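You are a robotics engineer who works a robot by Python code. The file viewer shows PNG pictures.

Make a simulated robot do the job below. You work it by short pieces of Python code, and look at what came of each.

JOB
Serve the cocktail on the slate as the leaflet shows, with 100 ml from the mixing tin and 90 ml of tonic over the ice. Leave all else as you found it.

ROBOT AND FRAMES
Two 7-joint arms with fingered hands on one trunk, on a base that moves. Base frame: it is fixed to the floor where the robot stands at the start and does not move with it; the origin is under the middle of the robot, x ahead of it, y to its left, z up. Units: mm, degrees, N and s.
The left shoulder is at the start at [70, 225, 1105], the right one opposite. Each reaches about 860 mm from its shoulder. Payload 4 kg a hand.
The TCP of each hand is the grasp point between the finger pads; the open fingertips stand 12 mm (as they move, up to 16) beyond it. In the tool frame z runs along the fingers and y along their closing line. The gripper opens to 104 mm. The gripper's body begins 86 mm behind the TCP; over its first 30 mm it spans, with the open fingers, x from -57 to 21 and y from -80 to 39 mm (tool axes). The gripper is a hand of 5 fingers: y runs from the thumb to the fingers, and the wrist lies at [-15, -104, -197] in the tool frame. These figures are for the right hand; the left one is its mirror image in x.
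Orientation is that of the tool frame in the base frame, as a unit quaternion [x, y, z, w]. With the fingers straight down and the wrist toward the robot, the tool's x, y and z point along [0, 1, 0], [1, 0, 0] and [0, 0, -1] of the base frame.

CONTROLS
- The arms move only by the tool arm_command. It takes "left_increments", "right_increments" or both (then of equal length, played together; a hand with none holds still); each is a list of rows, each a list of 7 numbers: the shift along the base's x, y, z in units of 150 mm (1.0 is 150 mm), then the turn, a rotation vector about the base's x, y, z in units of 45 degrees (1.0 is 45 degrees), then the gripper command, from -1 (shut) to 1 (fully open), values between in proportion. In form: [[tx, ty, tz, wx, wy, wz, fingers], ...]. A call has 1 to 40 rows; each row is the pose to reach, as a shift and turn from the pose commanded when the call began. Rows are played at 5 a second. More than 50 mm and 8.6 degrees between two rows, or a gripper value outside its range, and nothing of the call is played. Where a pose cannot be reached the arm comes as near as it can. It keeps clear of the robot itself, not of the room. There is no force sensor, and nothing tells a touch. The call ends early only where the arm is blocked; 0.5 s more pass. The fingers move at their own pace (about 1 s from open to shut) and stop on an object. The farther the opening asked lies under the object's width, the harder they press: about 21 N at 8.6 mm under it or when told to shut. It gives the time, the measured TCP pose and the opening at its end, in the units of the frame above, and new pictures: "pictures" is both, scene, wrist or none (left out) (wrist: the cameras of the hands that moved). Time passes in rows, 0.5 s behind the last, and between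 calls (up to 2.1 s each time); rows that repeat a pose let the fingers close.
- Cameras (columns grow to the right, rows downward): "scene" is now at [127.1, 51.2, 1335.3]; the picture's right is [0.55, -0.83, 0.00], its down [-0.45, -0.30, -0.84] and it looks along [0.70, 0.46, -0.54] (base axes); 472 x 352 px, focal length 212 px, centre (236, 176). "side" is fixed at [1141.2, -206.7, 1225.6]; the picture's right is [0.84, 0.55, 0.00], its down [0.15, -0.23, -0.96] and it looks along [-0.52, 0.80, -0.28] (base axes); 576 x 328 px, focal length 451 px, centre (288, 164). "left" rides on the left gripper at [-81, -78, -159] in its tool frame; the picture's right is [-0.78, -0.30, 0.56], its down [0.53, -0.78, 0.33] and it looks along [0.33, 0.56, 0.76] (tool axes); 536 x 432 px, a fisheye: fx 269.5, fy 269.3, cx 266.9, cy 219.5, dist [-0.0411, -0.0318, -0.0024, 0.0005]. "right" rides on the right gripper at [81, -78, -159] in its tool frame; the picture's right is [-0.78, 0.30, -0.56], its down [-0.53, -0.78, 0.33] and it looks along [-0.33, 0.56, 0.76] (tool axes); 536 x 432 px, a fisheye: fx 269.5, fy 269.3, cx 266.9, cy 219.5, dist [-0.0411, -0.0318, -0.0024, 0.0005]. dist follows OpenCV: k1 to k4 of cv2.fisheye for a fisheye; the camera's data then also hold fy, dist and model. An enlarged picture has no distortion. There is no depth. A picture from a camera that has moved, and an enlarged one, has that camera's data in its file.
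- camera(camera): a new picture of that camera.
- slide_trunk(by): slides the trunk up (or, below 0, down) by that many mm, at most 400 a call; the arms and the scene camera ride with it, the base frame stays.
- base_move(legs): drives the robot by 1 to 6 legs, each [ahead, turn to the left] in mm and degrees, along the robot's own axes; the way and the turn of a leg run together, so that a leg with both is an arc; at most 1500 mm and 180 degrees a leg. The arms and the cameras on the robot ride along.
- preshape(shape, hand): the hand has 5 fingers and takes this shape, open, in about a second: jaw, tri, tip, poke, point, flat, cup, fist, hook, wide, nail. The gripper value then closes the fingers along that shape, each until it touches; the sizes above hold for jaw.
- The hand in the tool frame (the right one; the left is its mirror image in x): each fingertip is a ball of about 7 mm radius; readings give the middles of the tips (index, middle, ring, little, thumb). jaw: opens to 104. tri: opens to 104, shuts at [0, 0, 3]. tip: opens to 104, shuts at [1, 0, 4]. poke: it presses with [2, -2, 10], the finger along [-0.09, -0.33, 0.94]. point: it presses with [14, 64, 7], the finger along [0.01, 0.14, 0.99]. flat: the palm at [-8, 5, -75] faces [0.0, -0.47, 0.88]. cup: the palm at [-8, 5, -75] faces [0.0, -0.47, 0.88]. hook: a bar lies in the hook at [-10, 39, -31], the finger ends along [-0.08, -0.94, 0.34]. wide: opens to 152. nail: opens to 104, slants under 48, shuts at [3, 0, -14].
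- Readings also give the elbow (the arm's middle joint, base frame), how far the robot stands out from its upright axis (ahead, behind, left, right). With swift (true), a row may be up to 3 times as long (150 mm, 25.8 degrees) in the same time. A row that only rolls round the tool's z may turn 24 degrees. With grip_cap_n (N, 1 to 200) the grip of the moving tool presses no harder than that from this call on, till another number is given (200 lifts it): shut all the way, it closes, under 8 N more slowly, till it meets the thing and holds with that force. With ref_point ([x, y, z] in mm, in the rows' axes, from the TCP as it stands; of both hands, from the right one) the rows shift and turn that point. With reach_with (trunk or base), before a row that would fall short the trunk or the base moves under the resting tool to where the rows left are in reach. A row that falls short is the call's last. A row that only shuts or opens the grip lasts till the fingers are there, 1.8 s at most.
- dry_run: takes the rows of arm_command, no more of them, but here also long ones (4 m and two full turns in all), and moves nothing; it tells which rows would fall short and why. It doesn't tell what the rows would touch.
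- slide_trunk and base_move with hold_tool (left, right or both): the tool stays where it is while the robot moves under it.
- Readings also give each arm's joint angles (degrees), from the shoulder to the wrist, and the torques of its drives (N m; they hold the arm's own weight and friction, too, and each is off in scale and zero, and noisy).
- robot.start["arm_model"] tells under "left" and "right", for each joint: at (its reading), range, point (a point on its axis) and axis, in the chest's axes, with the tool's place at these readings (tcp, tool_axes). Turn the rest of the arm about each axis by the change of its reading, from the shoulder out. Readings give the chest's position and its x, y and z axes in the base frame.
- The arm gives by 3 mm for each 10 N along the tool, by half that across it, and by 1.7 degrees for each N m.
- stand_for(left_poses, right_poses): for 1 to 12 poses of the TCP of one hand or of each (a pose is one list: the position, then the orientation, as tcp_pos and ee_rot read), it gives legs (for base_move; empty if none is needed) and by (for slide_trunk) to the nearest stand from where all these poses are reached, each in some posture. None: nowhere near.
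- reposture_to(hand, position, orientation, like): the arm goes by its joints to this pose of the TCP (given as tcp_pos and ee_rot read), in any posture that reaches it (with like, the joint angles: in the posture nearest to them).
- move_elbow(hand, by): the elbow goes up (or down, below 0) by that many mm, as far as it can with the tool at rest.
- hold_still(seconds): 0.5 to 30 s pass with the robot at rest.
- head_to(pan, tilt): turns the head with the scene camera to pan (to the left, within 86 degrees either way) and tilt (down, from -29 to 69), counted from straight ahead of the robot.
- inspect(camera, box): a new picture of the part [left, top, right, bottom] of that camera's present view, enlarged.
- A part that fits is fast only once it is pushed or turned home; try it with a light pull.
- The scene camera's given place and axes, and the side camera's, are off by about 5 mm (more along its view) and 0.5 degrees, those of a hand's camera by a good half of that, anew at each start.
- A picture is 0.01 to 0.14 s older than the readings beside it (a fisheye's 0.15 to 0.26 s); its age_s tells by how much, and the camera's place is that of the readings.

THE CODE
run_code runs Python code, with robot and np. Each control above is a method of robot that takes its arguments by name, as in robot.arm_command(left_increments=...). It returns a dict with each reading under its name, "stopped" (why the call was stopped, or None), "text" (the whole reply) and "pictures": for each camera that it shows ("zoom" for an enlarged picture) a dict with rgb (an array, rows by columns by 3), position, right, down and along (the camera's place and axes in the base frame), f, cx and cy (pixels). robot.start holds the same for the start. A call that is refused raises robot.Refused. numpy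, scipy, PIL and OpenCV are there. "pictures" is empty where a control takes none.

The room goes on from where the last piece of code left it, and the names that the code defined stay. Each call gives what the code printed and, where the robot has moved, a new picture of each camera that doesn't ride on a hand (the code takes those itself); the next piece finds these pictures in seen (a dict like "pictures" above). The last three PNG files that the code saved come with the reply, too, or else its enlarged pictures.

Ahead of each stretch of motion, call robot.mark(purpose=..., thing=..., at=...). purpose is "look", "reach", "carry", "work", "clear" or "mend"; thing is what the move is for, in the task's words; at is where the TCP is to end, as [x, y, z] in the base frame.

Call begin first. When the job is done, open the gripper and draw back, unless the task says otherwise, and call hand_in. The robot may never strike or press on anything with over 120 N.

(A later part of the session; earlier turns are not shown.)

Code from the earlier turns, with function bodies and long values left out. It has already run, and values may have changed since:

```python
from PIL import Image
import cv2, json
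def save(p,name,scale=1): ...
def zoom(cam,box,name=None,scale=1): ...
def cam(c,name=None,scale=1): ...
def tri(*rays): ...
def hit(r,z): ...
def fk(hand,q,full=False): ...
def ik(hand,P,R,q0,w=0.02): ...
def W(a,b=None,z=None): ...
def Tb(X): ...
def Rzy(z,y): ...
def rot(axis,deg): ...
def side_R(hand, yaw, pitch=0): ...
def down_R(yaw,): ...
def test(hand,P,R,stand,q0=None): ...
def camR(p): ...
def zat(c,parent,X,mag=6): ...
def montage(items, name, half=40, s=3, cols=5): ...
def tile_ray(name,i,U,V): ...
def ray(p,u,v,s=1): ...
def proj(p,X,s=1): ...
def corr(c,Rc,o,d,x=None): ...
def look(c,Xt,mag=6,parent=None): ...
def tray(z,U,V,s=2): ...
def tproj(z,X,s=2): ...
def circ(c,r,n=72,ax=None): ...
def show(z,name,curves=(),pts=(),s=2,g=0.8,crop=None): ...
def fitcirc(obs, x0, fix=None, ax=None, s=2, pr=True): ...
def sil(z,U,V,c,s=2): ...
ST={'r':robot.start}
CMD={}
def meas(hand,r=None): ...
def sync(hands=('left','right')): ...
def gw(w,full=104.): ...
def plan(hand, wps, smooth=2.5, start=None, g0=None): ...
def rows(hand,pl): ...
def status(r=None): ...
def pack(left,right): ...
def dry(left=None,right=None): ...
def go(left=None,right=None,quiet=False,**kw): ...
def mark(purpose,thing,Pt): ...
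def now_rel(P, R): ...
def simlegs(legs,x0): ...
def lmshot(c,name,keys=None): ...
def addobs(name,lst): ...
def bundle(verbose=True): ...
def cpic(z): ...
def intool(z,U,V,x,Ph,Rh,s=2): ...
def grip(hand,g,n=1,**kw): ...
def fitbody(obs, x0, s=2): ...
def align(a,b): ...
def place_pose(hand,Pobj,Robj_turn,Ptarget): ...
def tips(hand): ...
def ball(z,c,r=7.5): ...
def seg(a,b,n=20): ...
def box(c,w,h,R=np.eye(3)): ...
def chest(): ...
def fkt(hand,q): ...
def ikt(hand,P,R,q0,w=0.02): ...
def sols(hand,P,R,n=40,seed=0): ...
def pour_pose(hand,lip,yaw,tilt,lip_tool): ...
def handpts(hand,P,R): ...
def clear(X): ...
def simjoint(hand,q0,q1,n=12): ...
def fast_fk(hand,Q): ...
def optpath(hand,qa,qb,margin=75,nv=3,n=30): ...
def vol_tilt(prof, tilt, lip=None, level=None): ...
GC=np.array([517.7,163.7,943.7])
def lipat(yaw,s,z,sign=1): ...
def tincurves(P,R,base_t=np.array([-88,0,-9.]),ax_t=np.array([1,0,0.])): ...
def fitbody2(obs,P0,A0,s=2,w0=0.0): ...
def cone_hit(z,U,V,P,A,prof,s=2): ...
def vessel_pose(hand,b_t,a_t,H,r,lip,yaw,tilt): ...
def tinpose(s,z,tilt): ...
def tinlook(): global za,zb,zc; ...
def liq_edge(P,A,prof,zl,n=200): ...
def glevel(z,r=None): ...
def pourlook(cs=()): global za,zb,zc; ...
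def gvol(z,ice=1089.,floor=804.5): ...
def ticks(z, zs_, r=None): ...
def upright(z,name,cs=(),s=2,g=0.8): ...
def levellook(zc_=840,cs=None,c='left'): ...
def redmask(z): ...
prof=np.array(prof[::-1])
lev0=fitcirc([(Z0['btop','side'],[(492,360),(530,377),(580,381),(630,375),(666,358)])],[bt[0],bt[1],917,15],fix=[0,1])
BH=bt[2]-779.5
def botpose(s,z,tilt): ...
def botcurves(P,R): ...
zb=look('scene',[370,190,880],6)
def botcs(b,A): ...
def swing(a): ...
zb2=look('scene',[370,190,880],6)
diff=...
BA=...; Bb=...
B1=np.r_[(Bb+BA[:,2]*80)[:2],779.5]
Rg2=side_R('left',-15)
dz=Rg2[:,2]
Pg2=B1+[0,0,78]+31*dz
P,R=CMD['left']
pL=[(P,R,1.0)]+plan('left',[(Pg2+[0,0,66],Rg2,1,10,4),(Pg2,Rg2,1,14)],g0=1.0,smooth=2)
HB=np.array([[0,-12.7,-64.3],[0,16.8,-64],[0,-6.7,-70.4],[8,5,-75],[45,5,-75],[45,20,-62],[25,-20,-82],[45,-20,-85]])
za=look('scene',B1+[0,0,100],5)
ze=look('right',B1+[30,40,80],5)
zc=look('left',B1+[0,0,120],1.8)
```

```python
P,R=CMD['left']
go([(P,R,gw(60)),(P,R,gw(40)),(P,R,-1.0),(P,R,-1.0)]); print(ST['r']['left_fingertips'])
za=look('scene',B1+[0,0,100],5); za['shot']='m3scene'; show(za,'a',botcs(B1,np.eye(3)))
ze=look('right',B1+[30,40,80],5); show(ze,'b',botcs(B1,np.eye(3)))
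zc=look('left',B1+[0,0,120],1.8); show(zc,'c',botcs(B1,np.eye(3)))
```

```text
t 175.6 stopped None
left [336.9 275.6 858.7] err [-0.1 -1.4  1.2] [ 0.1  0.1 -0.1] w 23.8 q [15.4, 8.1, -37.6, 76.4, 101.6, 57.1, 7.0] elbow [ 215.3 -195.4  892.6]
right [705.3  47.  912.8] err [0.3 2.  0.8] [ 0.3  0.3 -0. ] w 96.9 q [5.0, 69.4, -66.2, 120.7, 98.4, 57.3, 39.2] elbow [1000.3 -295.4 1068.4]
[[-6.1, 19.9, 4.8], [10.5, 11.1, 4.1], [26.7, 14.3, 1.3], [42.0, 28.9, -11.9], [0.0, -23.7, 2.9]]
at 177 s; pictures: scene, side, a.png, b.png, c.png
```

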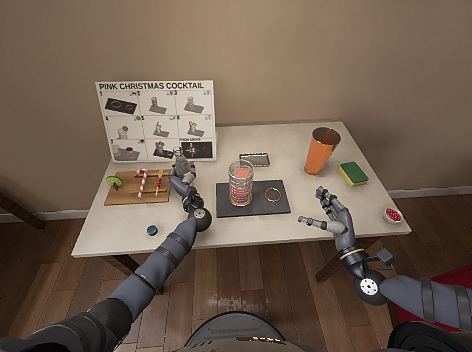

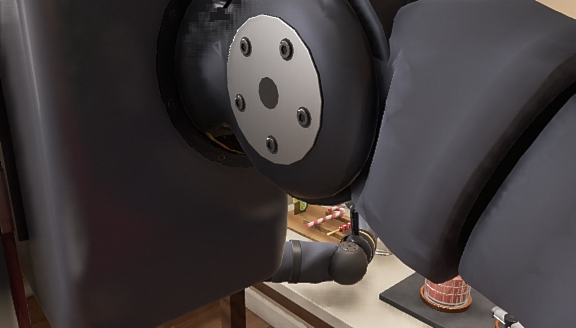

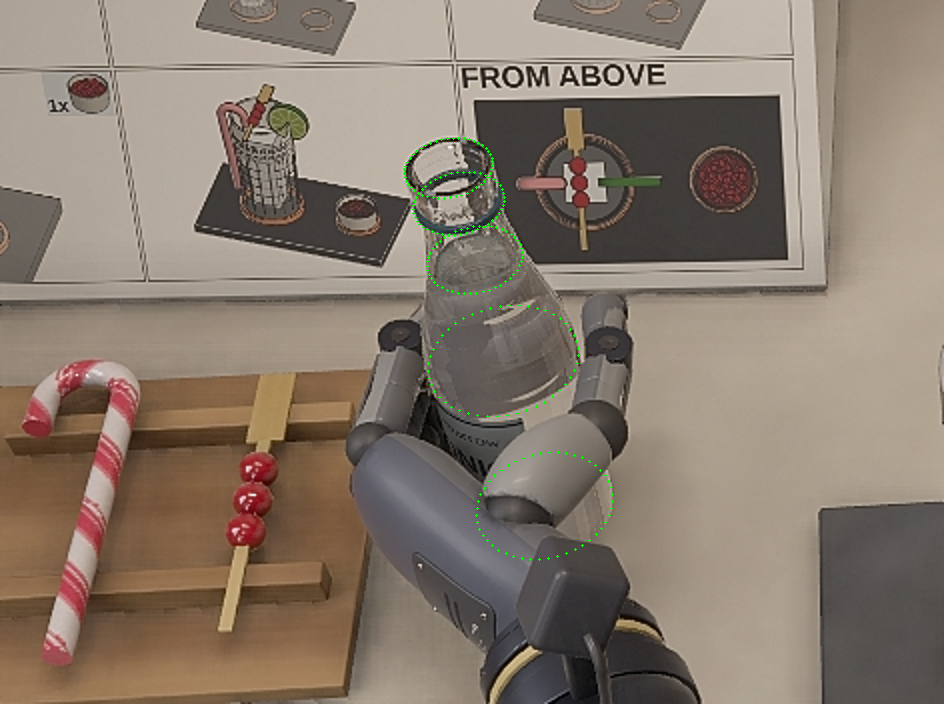

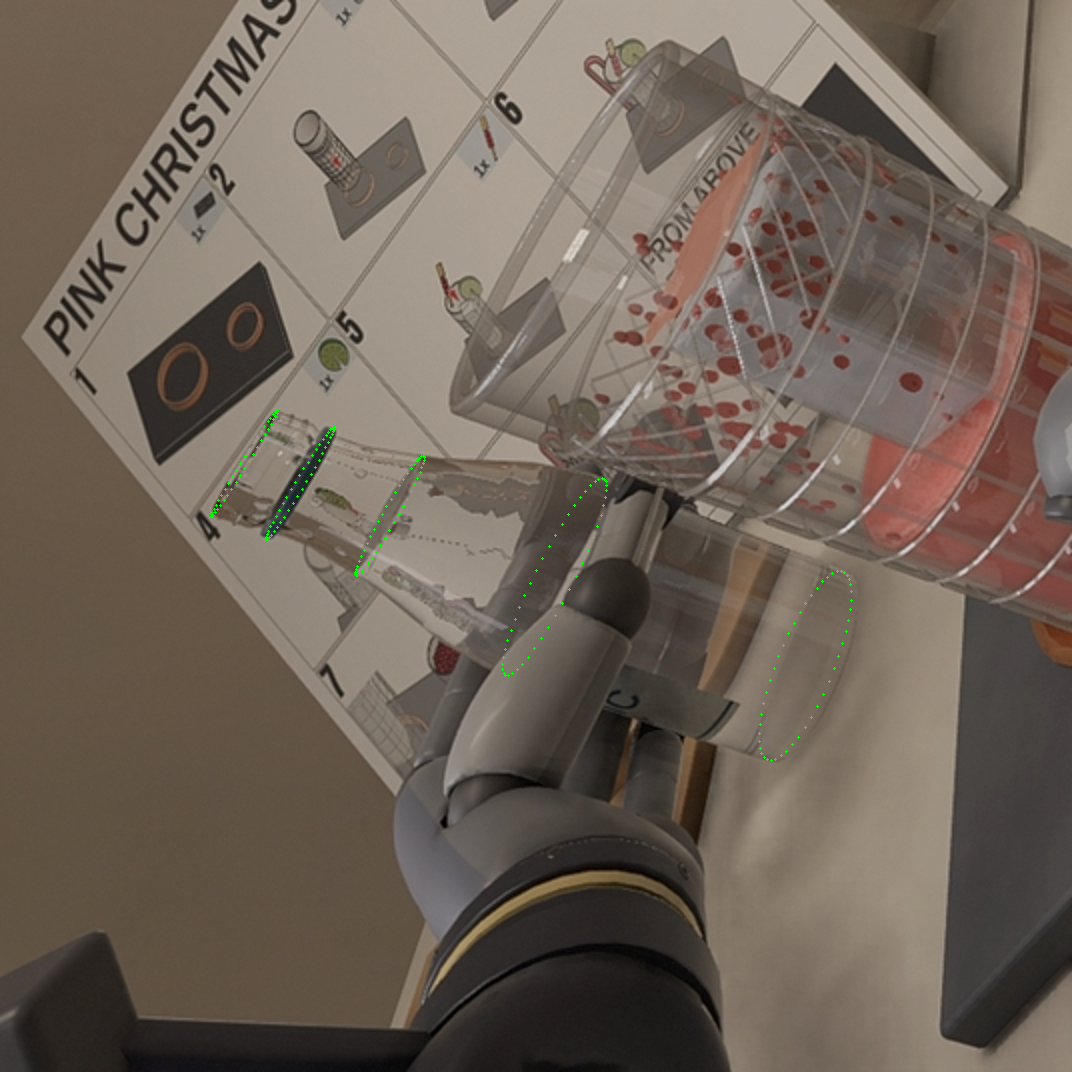

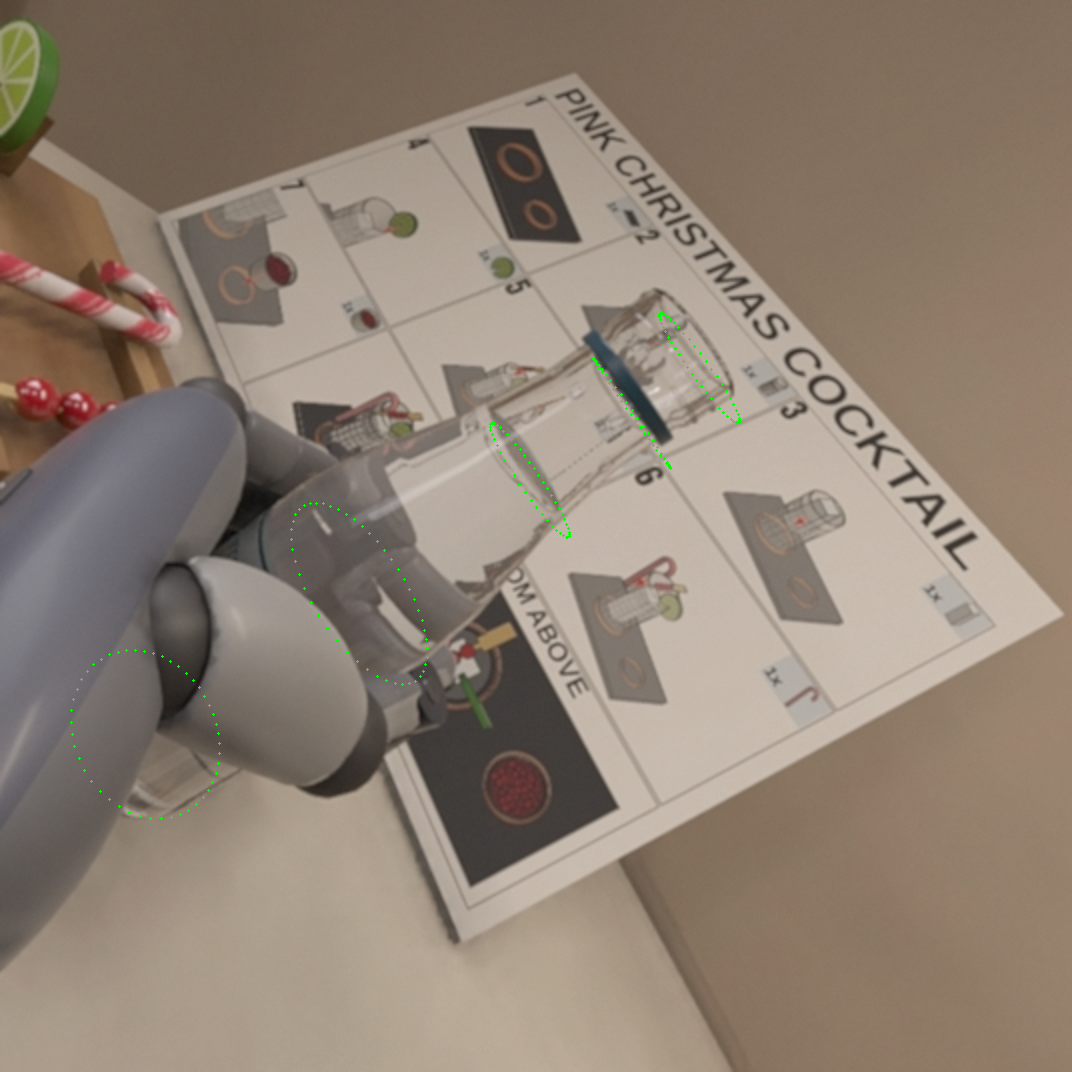

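```python
def bluering():
    z=zoom('left',[270,120,450,300]); a=z['rgb'].astype(float)
    m=(a[...,2]>a[...,0]+14)&(a[...,2]<120)&(a[...,1]>a[...,0]+6)
    n,lab,st,cen=cv2.connectedComponentsWithStats(m.astype(np.uint8)); i=1+np.argmax(st[1:,4])
    return z,cen[i],st[i]
zr0,c0,s0=bluering(); print(c0,s0)
mark('carry','tonic',CMD['left'][0]+[0,0,12])
go(plan('left',[(CMD['left'][0]+[0,0,12],None,None,6)],smooth=1.5)); print(ST['r']['left_fingertips'])
zr1,c1,s1=bluering(); print(c1,s1)
Image.fromarray(np.hstack([zr0['rgb'],zr1['rgb']])).save('a.png')
ze=look('right',B1+[30,40,80],5); show(ze,'b',botcs(B1+[0,0,12],np.eye(3)))
```

```text
[196.7 177.3] [ 167  141   64   77 1015]
t 180.2 stopped None
left [338.1 276.  869.2] err [ 1.1 -1.  -0.3] [ 0.2  0.  -0.1] w 19.1 q [15.2, 8.1, -37.0, 78.5, 102.6, 57.0, 4.8] elbow [ 214.4 -197.9  892.7]
right [706.   47.  914.3] err [1.  2.  2.3] [ 0.2  0.3 -0. ] w 96.9 q [5.0, 69.5, -66.2, 120.7, 98.4, 57.3, 39.2] elbow [1000.3 -295.4 1068.4]
[[-6.0, 14.4, 1.7], [10.6, 6.0, 2.7], [27.6, 9.7, -0.6], [42.2, 25.2, -11.5], [0.2, -14.9, 1.5]]
[196.7 178.8] [169 143  63  78 930]
at 181 s; pictures: scene, side, a.png, b.png
```

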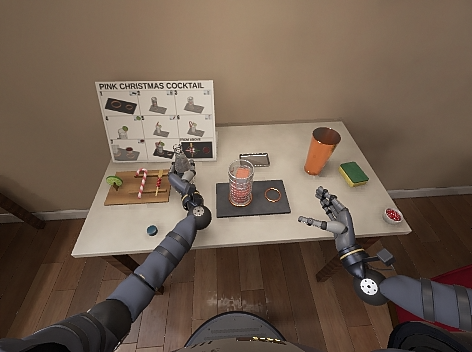

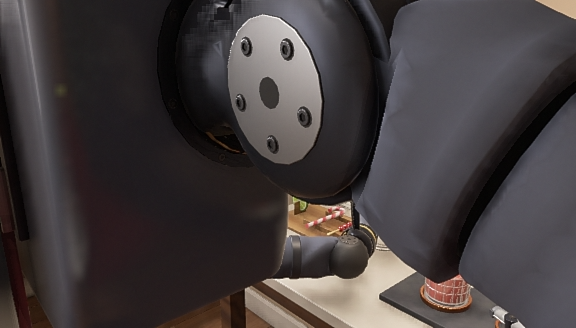

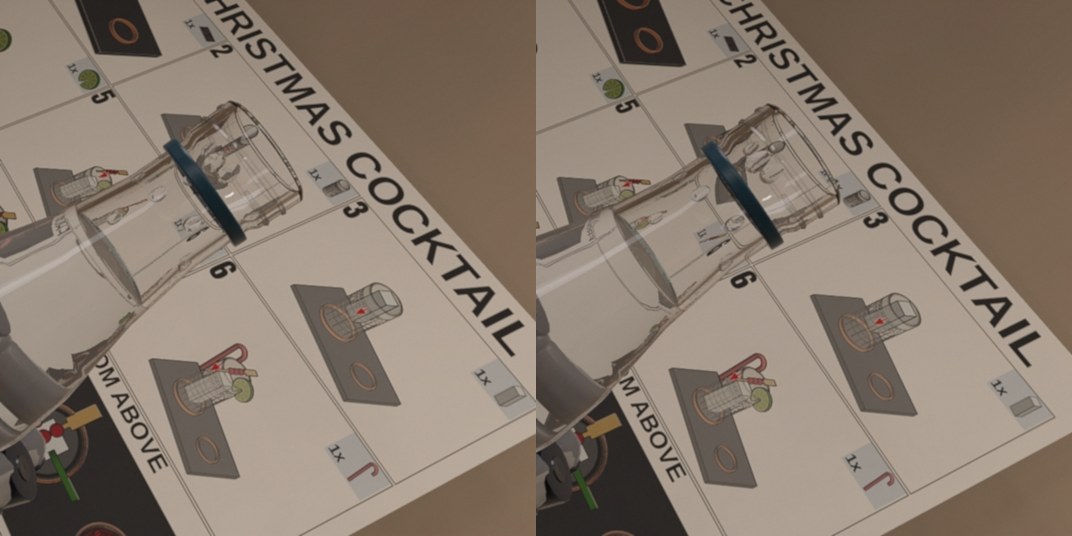

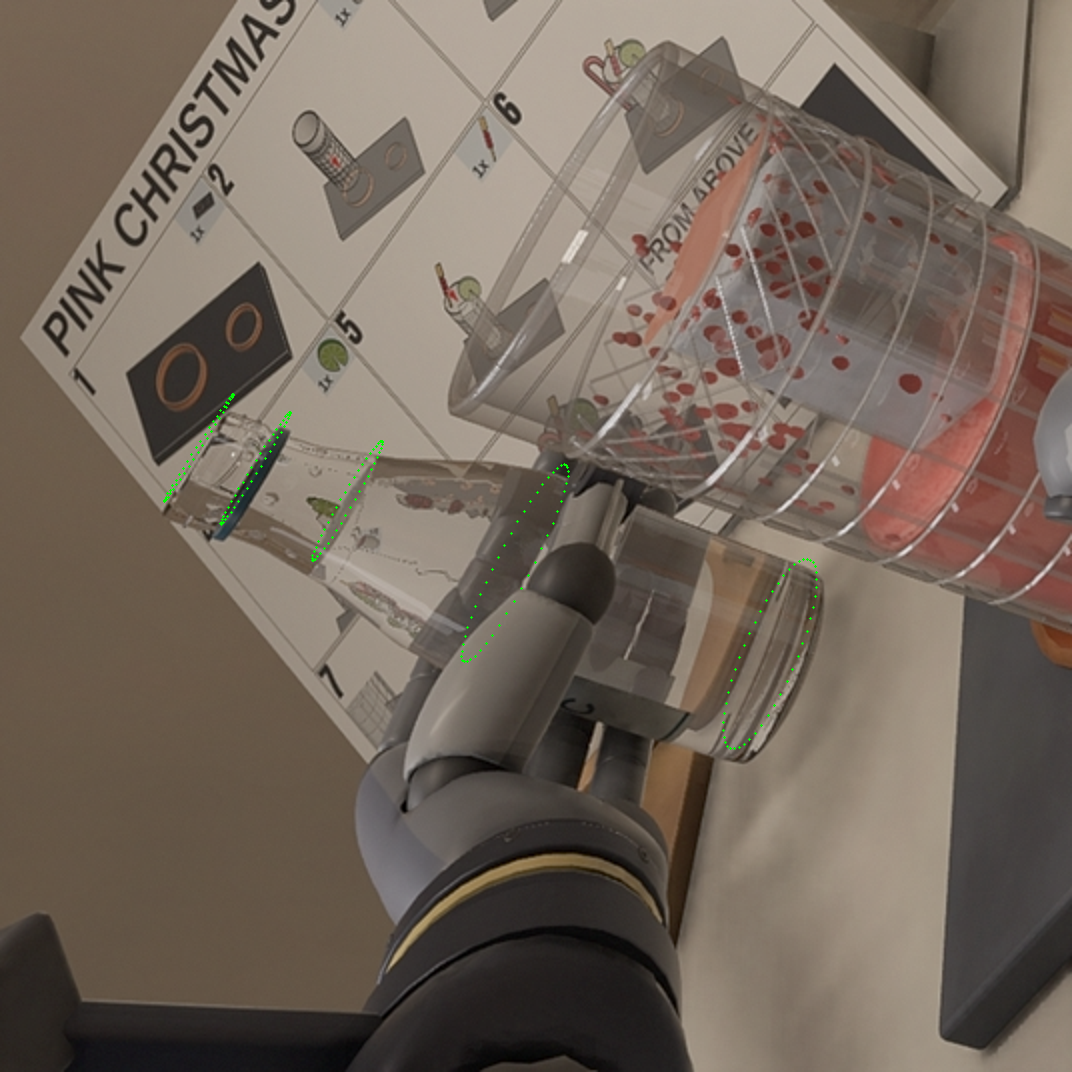

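```python
r=robot.hold_still(seconds=2); ST['r']=r; print(r['time_s'],r['left_gripper_width'],r['left_fingertips'])
zr2,c2,s2=bluering(); print(c2,s2)
za=look('scene',B1+[0,0,100],5); za['shot']='m3scene'; show(za,'a',botcs(B1+[0,0,12],np.eye(3)))
ze=look('right',B1+[30,40,80],5); show(ze,'b',botcs(B1+[0,0,12],np.eye(3)))
```

```text
184.8 18.8 [[-5.7, 14.1, 2.9], [10.6, 6.0, 2.7], [27.8, 10.7, -2.0], [43.0, 24.8, -12.3], [0.2, -14.9, 1.5]]
[195.9 179.1] [167 144  63  76 921]
at 186 s; pictures: scene, side, a.png, b.png
```

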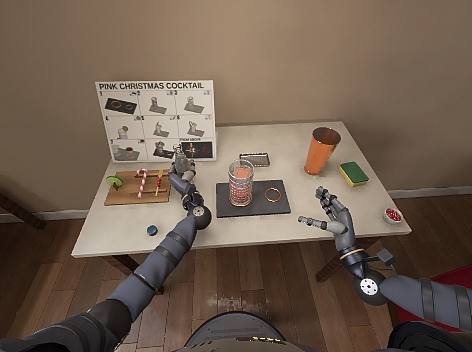

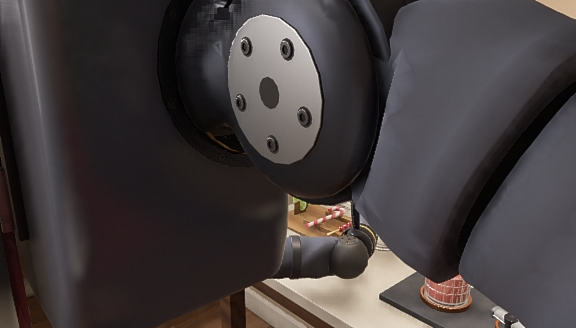

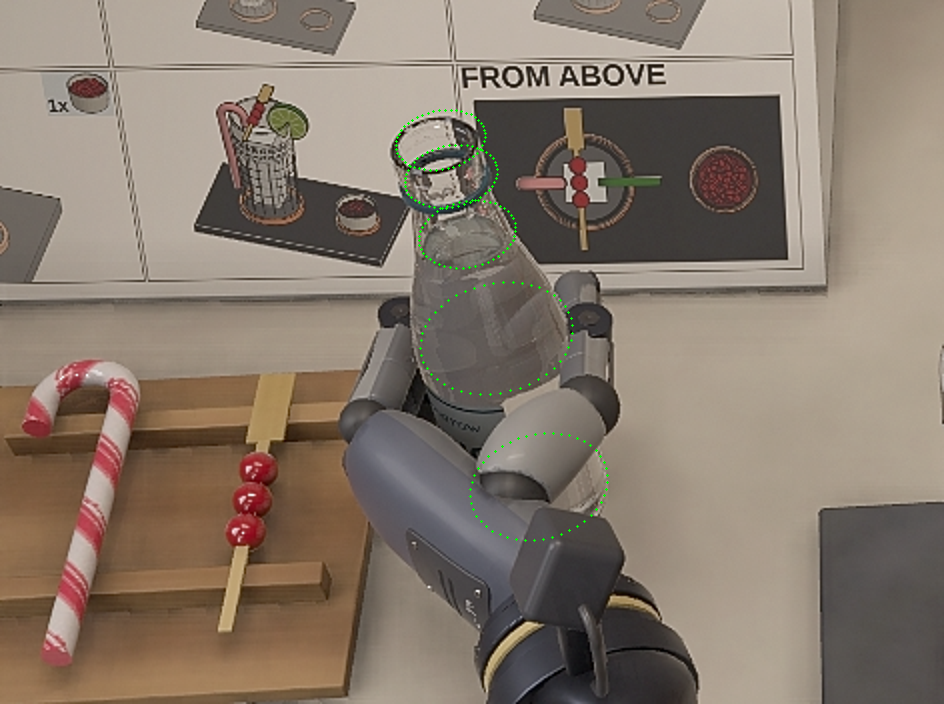

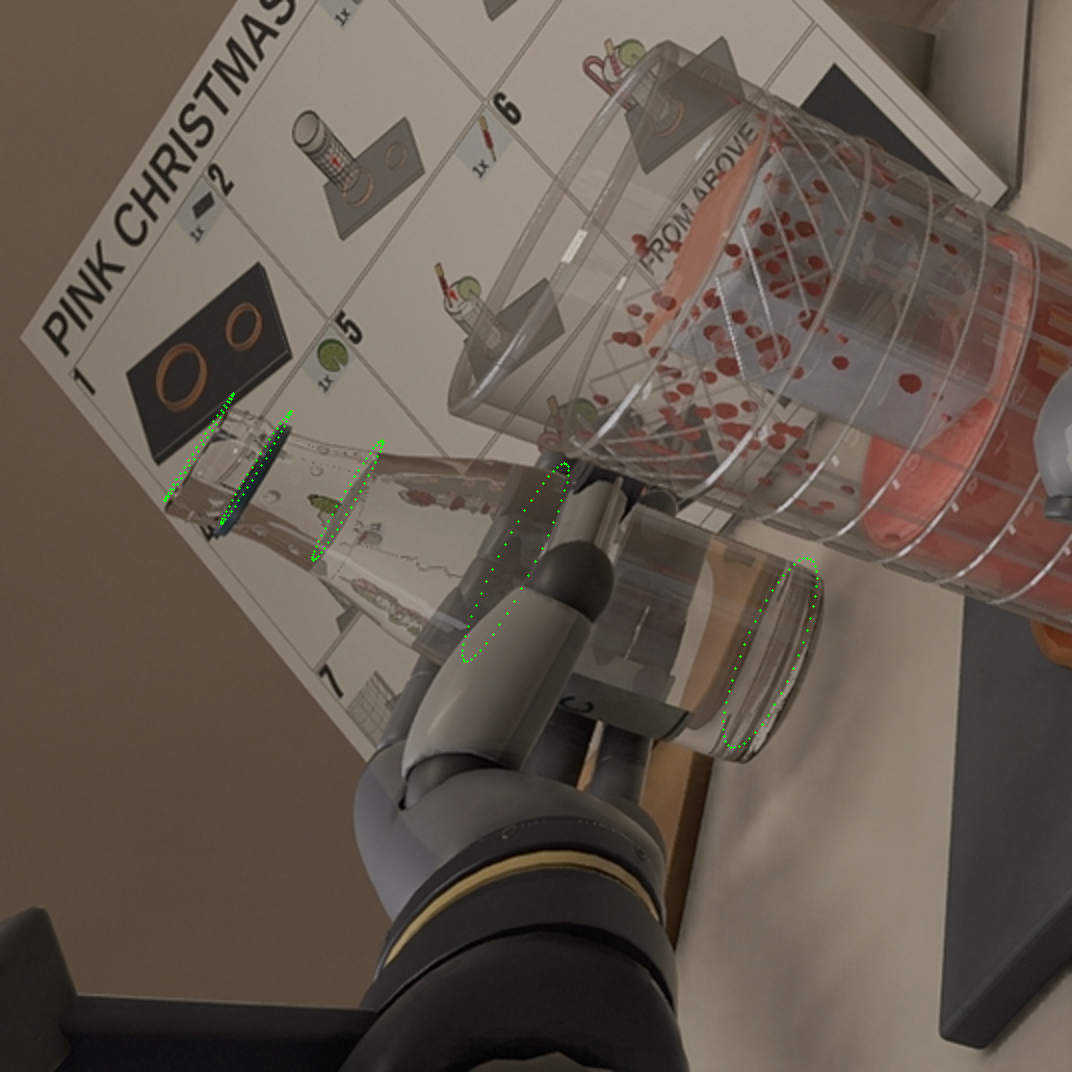

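```python
bot_b=np.array([78.7,1.5,-35.]); bot_a=np.array([-1,0,0.])
P45,R45=botpose(45,980,45); print(P45)
mark('carry','tonic',P45)
P,R=CMD['left']
pL=plan('left',[(P*0.55+P45*0.45+[0,0,8],botpose(0,0,18)[1],None,14,3.5),(P45,R45,None,14,3.5)],smooth=3)
d=dry(pL)
if 'short' not in d['text']: go(pL)
print(ST['r']['left_fingertips']); zr3,c3,s3=bluering(); print(c3,s3)
cs=botcurves(*CMD['left'])
za=look('scene',P45+[10,-30,10],4.5); za['shot']='m3scene'; show(za,'a',cs)
zb=look('right',P45+[30,10,10],4.5); show(zb,'b',cs)
zc=look('left',P45+[30,-40,25],2); show(zc,'c',cs)
```

```text
[427.8 256.  918.2]
every row is in reach
left fingertips at the last pose, as now bent (base frame): [[935.0, 614.0, 933.0], [931.0, 618.0, 916.0], [917.0, 625.0, 907.0], [895.0, 633.0, 906.0], [945.0, 601.0, 909.0]]
t 189.8 stopped None
left [428.7 254.4 919.1] err [ 1.  -1.6  0.9] [-0.1  0.2 -0.3] w 19.5 q [22.5, 16.1, -54.0, 76.2, 76.8, 55.8, -3.5] elbow [ 174.1 -165.4  915. ]
right [705.9  46.8 914.2] err [0.9 1.8 2.2] [ 0.2  0.3 -0. ] w 96.9 q [5.0, 69.5, -66.2, 120.8, 98.5, 57.3, 39.1] elbow [1000.3 -295.4 1068.4]
[[-5.7, 14.1, 2.9], [10.2, 4.2, 2.4], [28.4, 10.8, -1.6], [43.0, 24.8, -12.3], [0.2, -14.9, 1.5]]
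[195.1 178.3] [181 159  31  38 459]
at 191 s; pictures: scene, side, a.png, b.png, c.png
```

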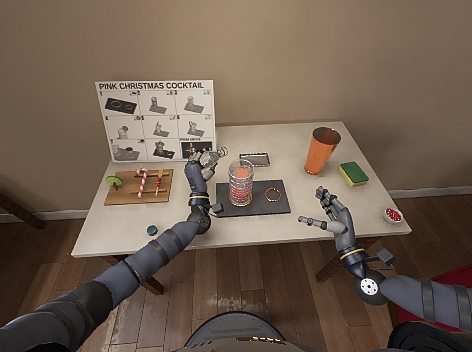

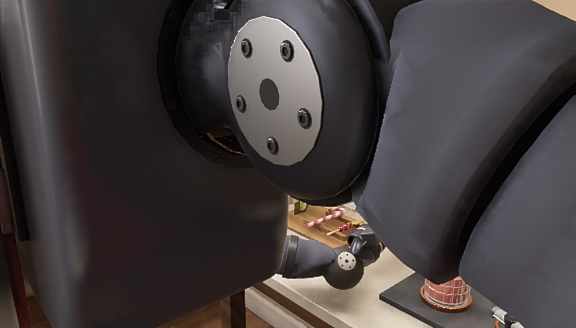

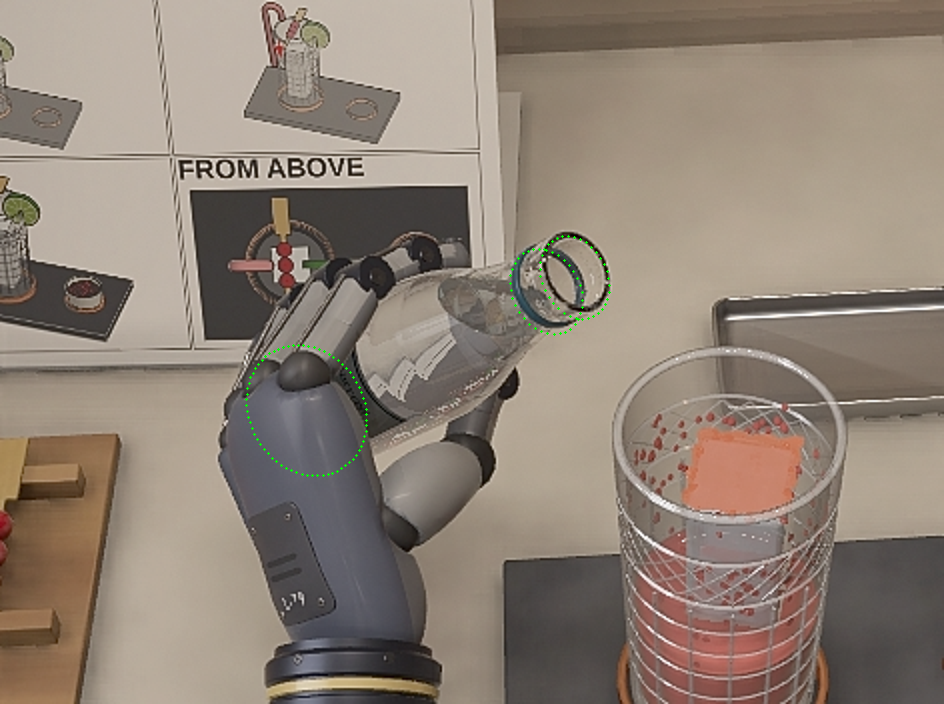

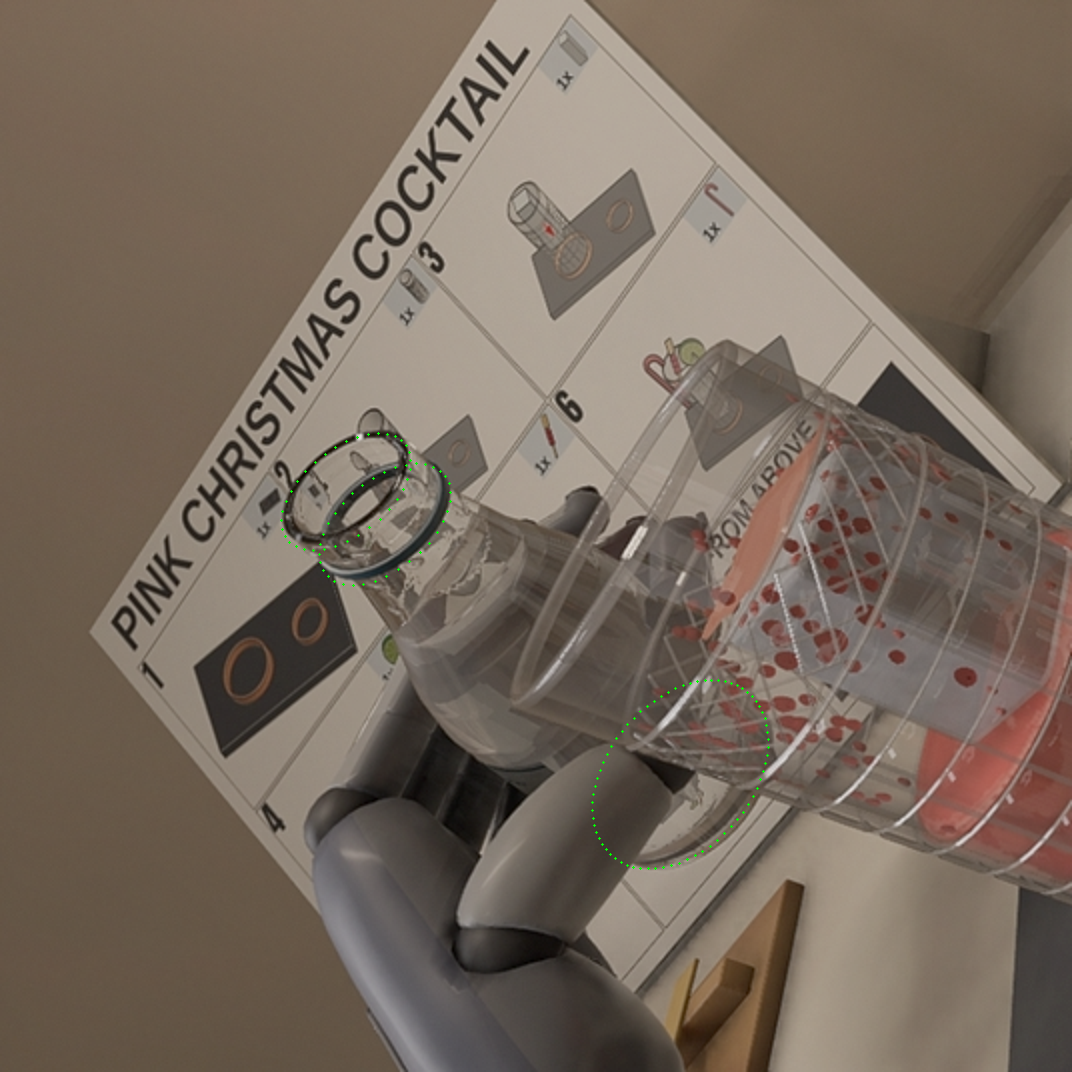

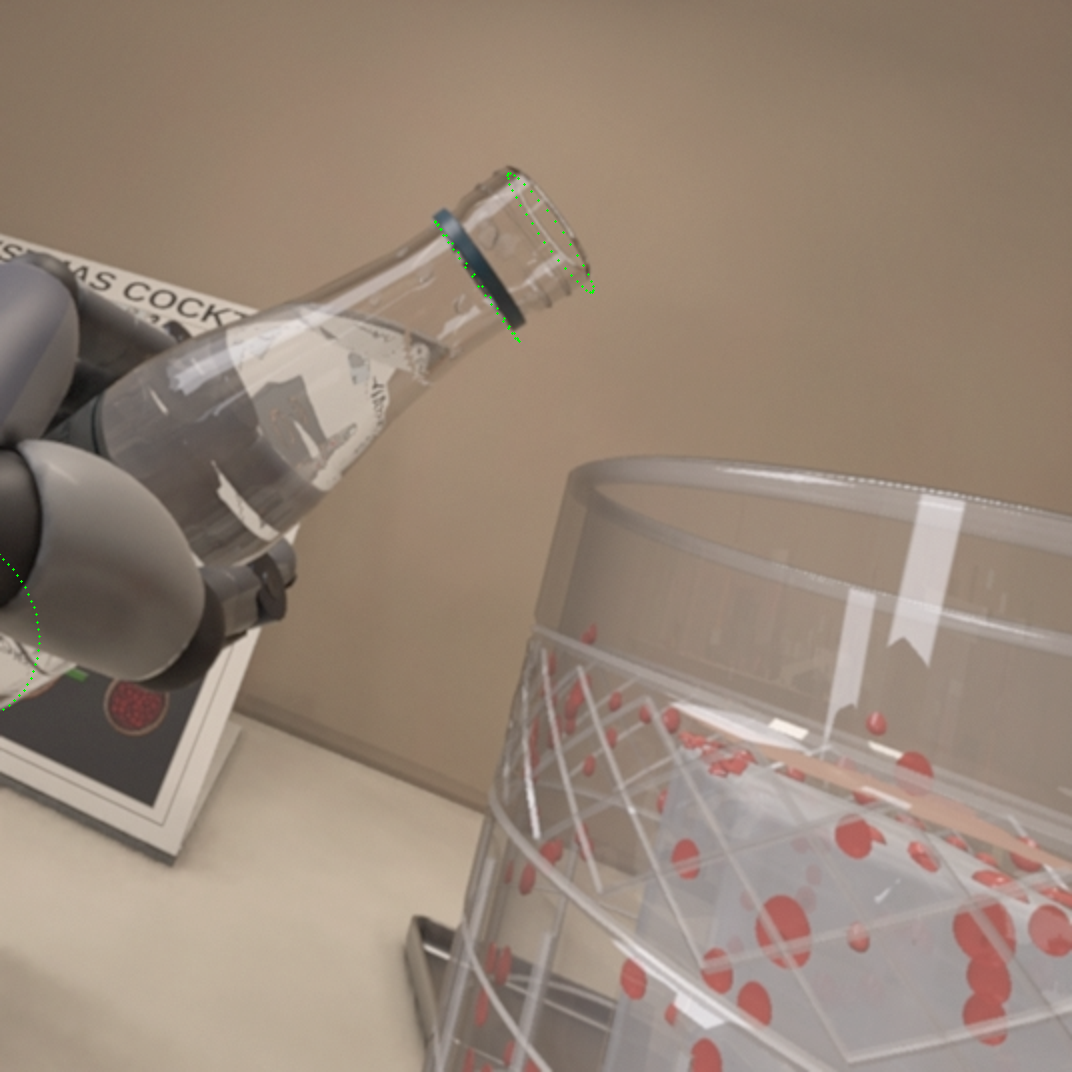

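```python
wps=[botpose(28,974,55)+(None,14,3),botpose(14,963,65)+(None,14,2.5),botpose(11,959,72)+(None,10,1.5),botpose(11,956,80)+(None,10,0.6)]
pL=plan('left',wps,smooth=2); pL+=[pL[-1]]*6; print(len(pL))
for P,R,g in pL[::5]:
    H=handpts('left',P,R); print(P,'cam',H[4],'wrist',H[6],clear(H)['glass'])
mark('work','tonic',pL[-1][0])
d=dry(pL)
if 'short' not in d['text']: go(pL)
def tonlook(levels):
    global za,zb,zc
    P,R=CMD['left']; cs=botcurves(P,R)
    za=look('scene',GC+[-25,5,-15],5); za['shot']='m3scene'; show(za,'a',cs)
    zb=look('right',[GC[0],GC[1],895],4.5); show(zb,'b',[glevel(h,34.9) for h in levels])
    zc=look('left',GC+[-45,20,0],1.8); show(zc,'c',cs)
tonlook([850,887.2])
```

```text
34
[428.3 255.7 918.9] cam [446.2  61.8 919.5] wrist [383.3  54.2 833.9] 53
[436.6 250.9 928.8] cam [452.1  58.4 904. ] wrist [373.7  59.8 832.1] 54
[440.4 248.7 936. ] cam [450.9  59.1 892.9] wrist [362.7  66.1 833.7] 59
[440.1 248.9 942. ] cam [447.   61.3 890.1] wrist [354.6  70.8 838. ] 63
[439.6 249.2 946. ] cam [444.  63. 889.] wrist [349.5  73.8 841.3] 67
[439.  249.5 949.9] cam [440.9  64.9 888.1] wrist [344.3  76.8 845. ] 70
[438.9 249.6 950.7] cam [440.2  65.2 888. ] wrist [343.3  77.3 845.7] 71
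every row is in reach
left fingertips at the last pose, as now bent (base frame): [[951.0, 598.0, 966.0], [940.0, 609.0, 956.0], [924.0, 618.0, 957.0], [905.0, 623.0, 969.0], [948.0, 597.0, 937.0]]
t 198.2 stopped None
left [439.2 247.1 951.2] err [ 0.3 -2.5  0.5] [ 0.1 -0.  -0. ] w 18.5 q [28.2, 22.5, -59.2, 76.4, 59.3, 54.8, -15.3] elbow [ 140.7 -140.1  937.7]
right [706.   46.9 914.2] err [1.  1.9 2.2] [ 0.2  0.3 -0. ] w 96.9 q [5.0, 69.5, -66.2, 120.8, 98.5, 57.3, 39.1] elbow [1000.3 -295.4 1068.4]
at 200 s; pictures: scene, side, a.png, b.png, c.png
```

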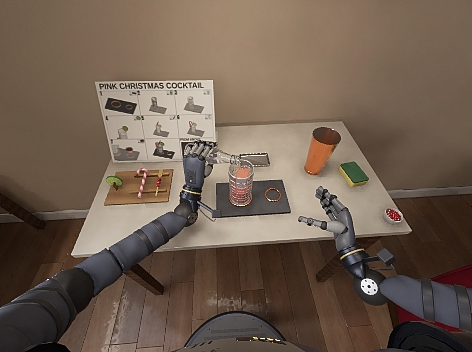

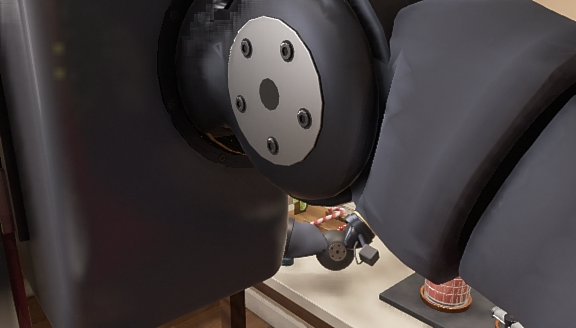

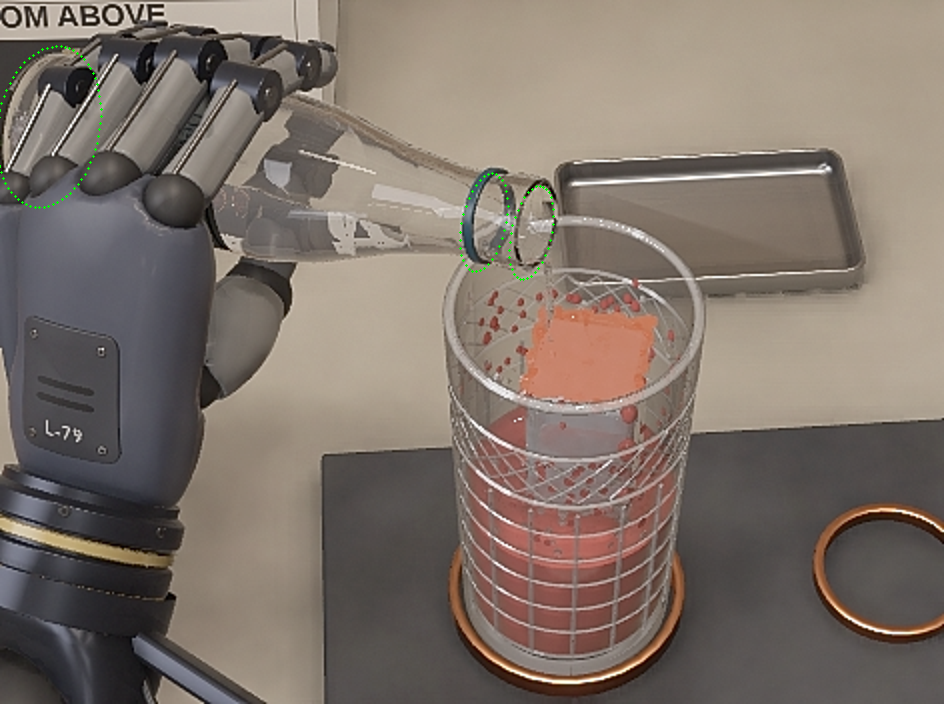

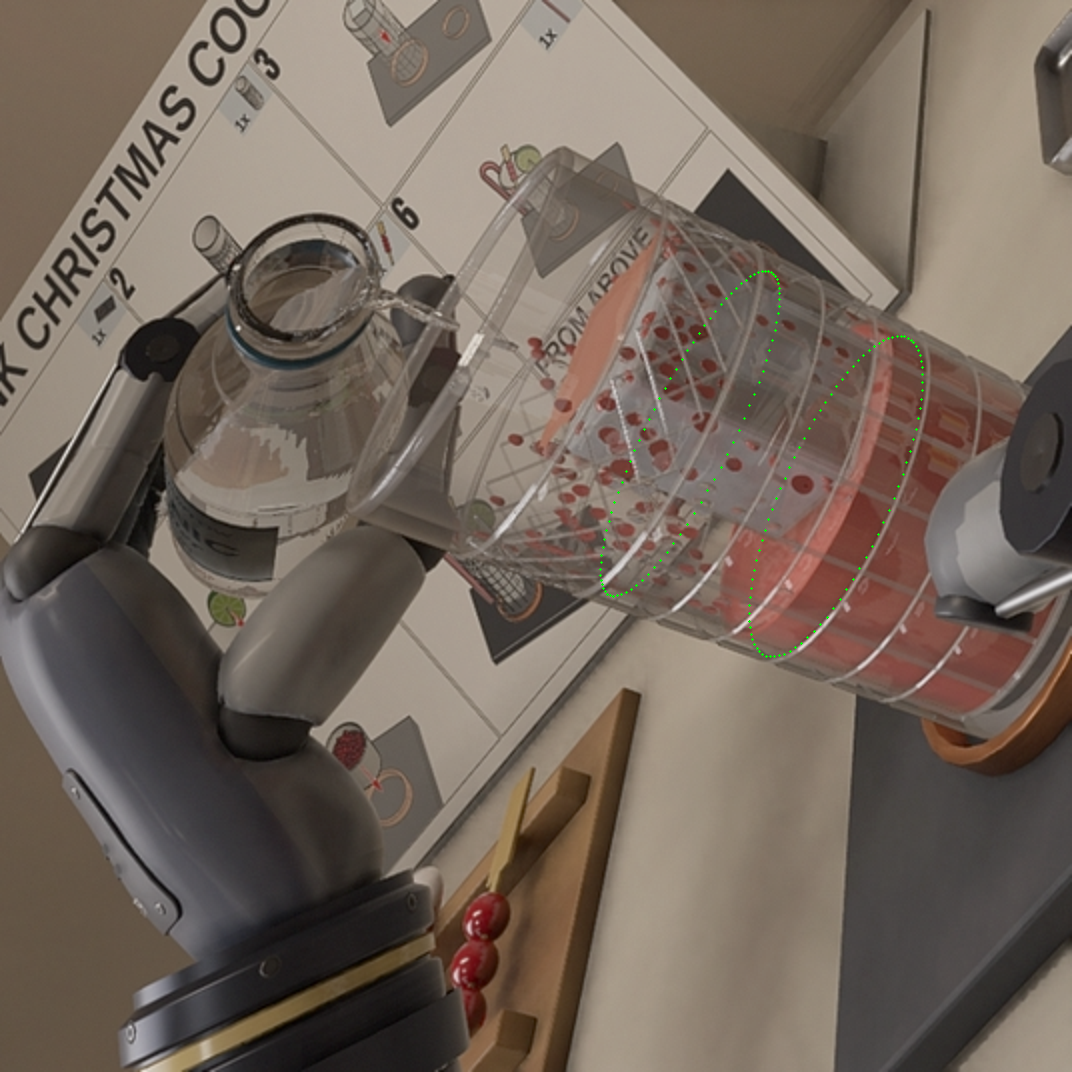

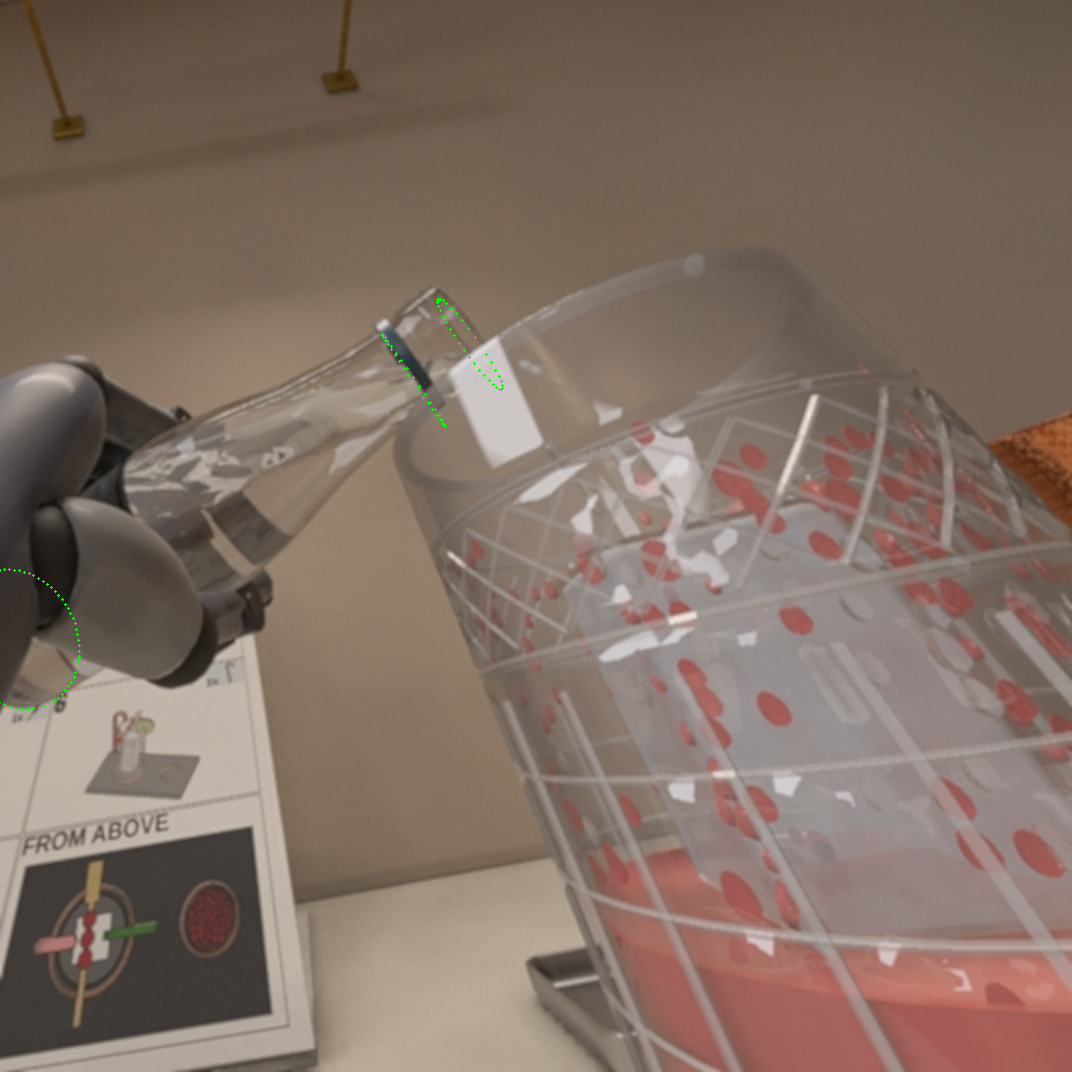

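```python
pL=plan('left',[botpose(10,952,84.5)+(None,10,0.4)],smooth=1.5); pL+=[pL[-1]]*10; print(len(pL))
mark('work','tonic',pL[-1][0])
go(pL)
tonlook([870,880,887.2])
```

```text
23
t 204.4 stopped None
left [440.8 247.2 954.6] err [ 1.1 -1.9 -0. ] [ 0.1  0.1 -0.1] w 18.5 q [29.0, 23.6, -59.7, 76.7, 57.2, 54.0, -17.0] elbow [ 136.5 -137.5  939.4]
right [706.   46.8 914.2] err [1.  1.8 2.2] [ 0.2  0.3 -0. ] w 96.9 q [5.0, 69.5, -66.2, 120.8, 98.5, 57.3, 39.1] elbow [1000.3 -295.4 1068.4]
at 206 s; pictures: scene, side, a.png, b.png, c.png
```

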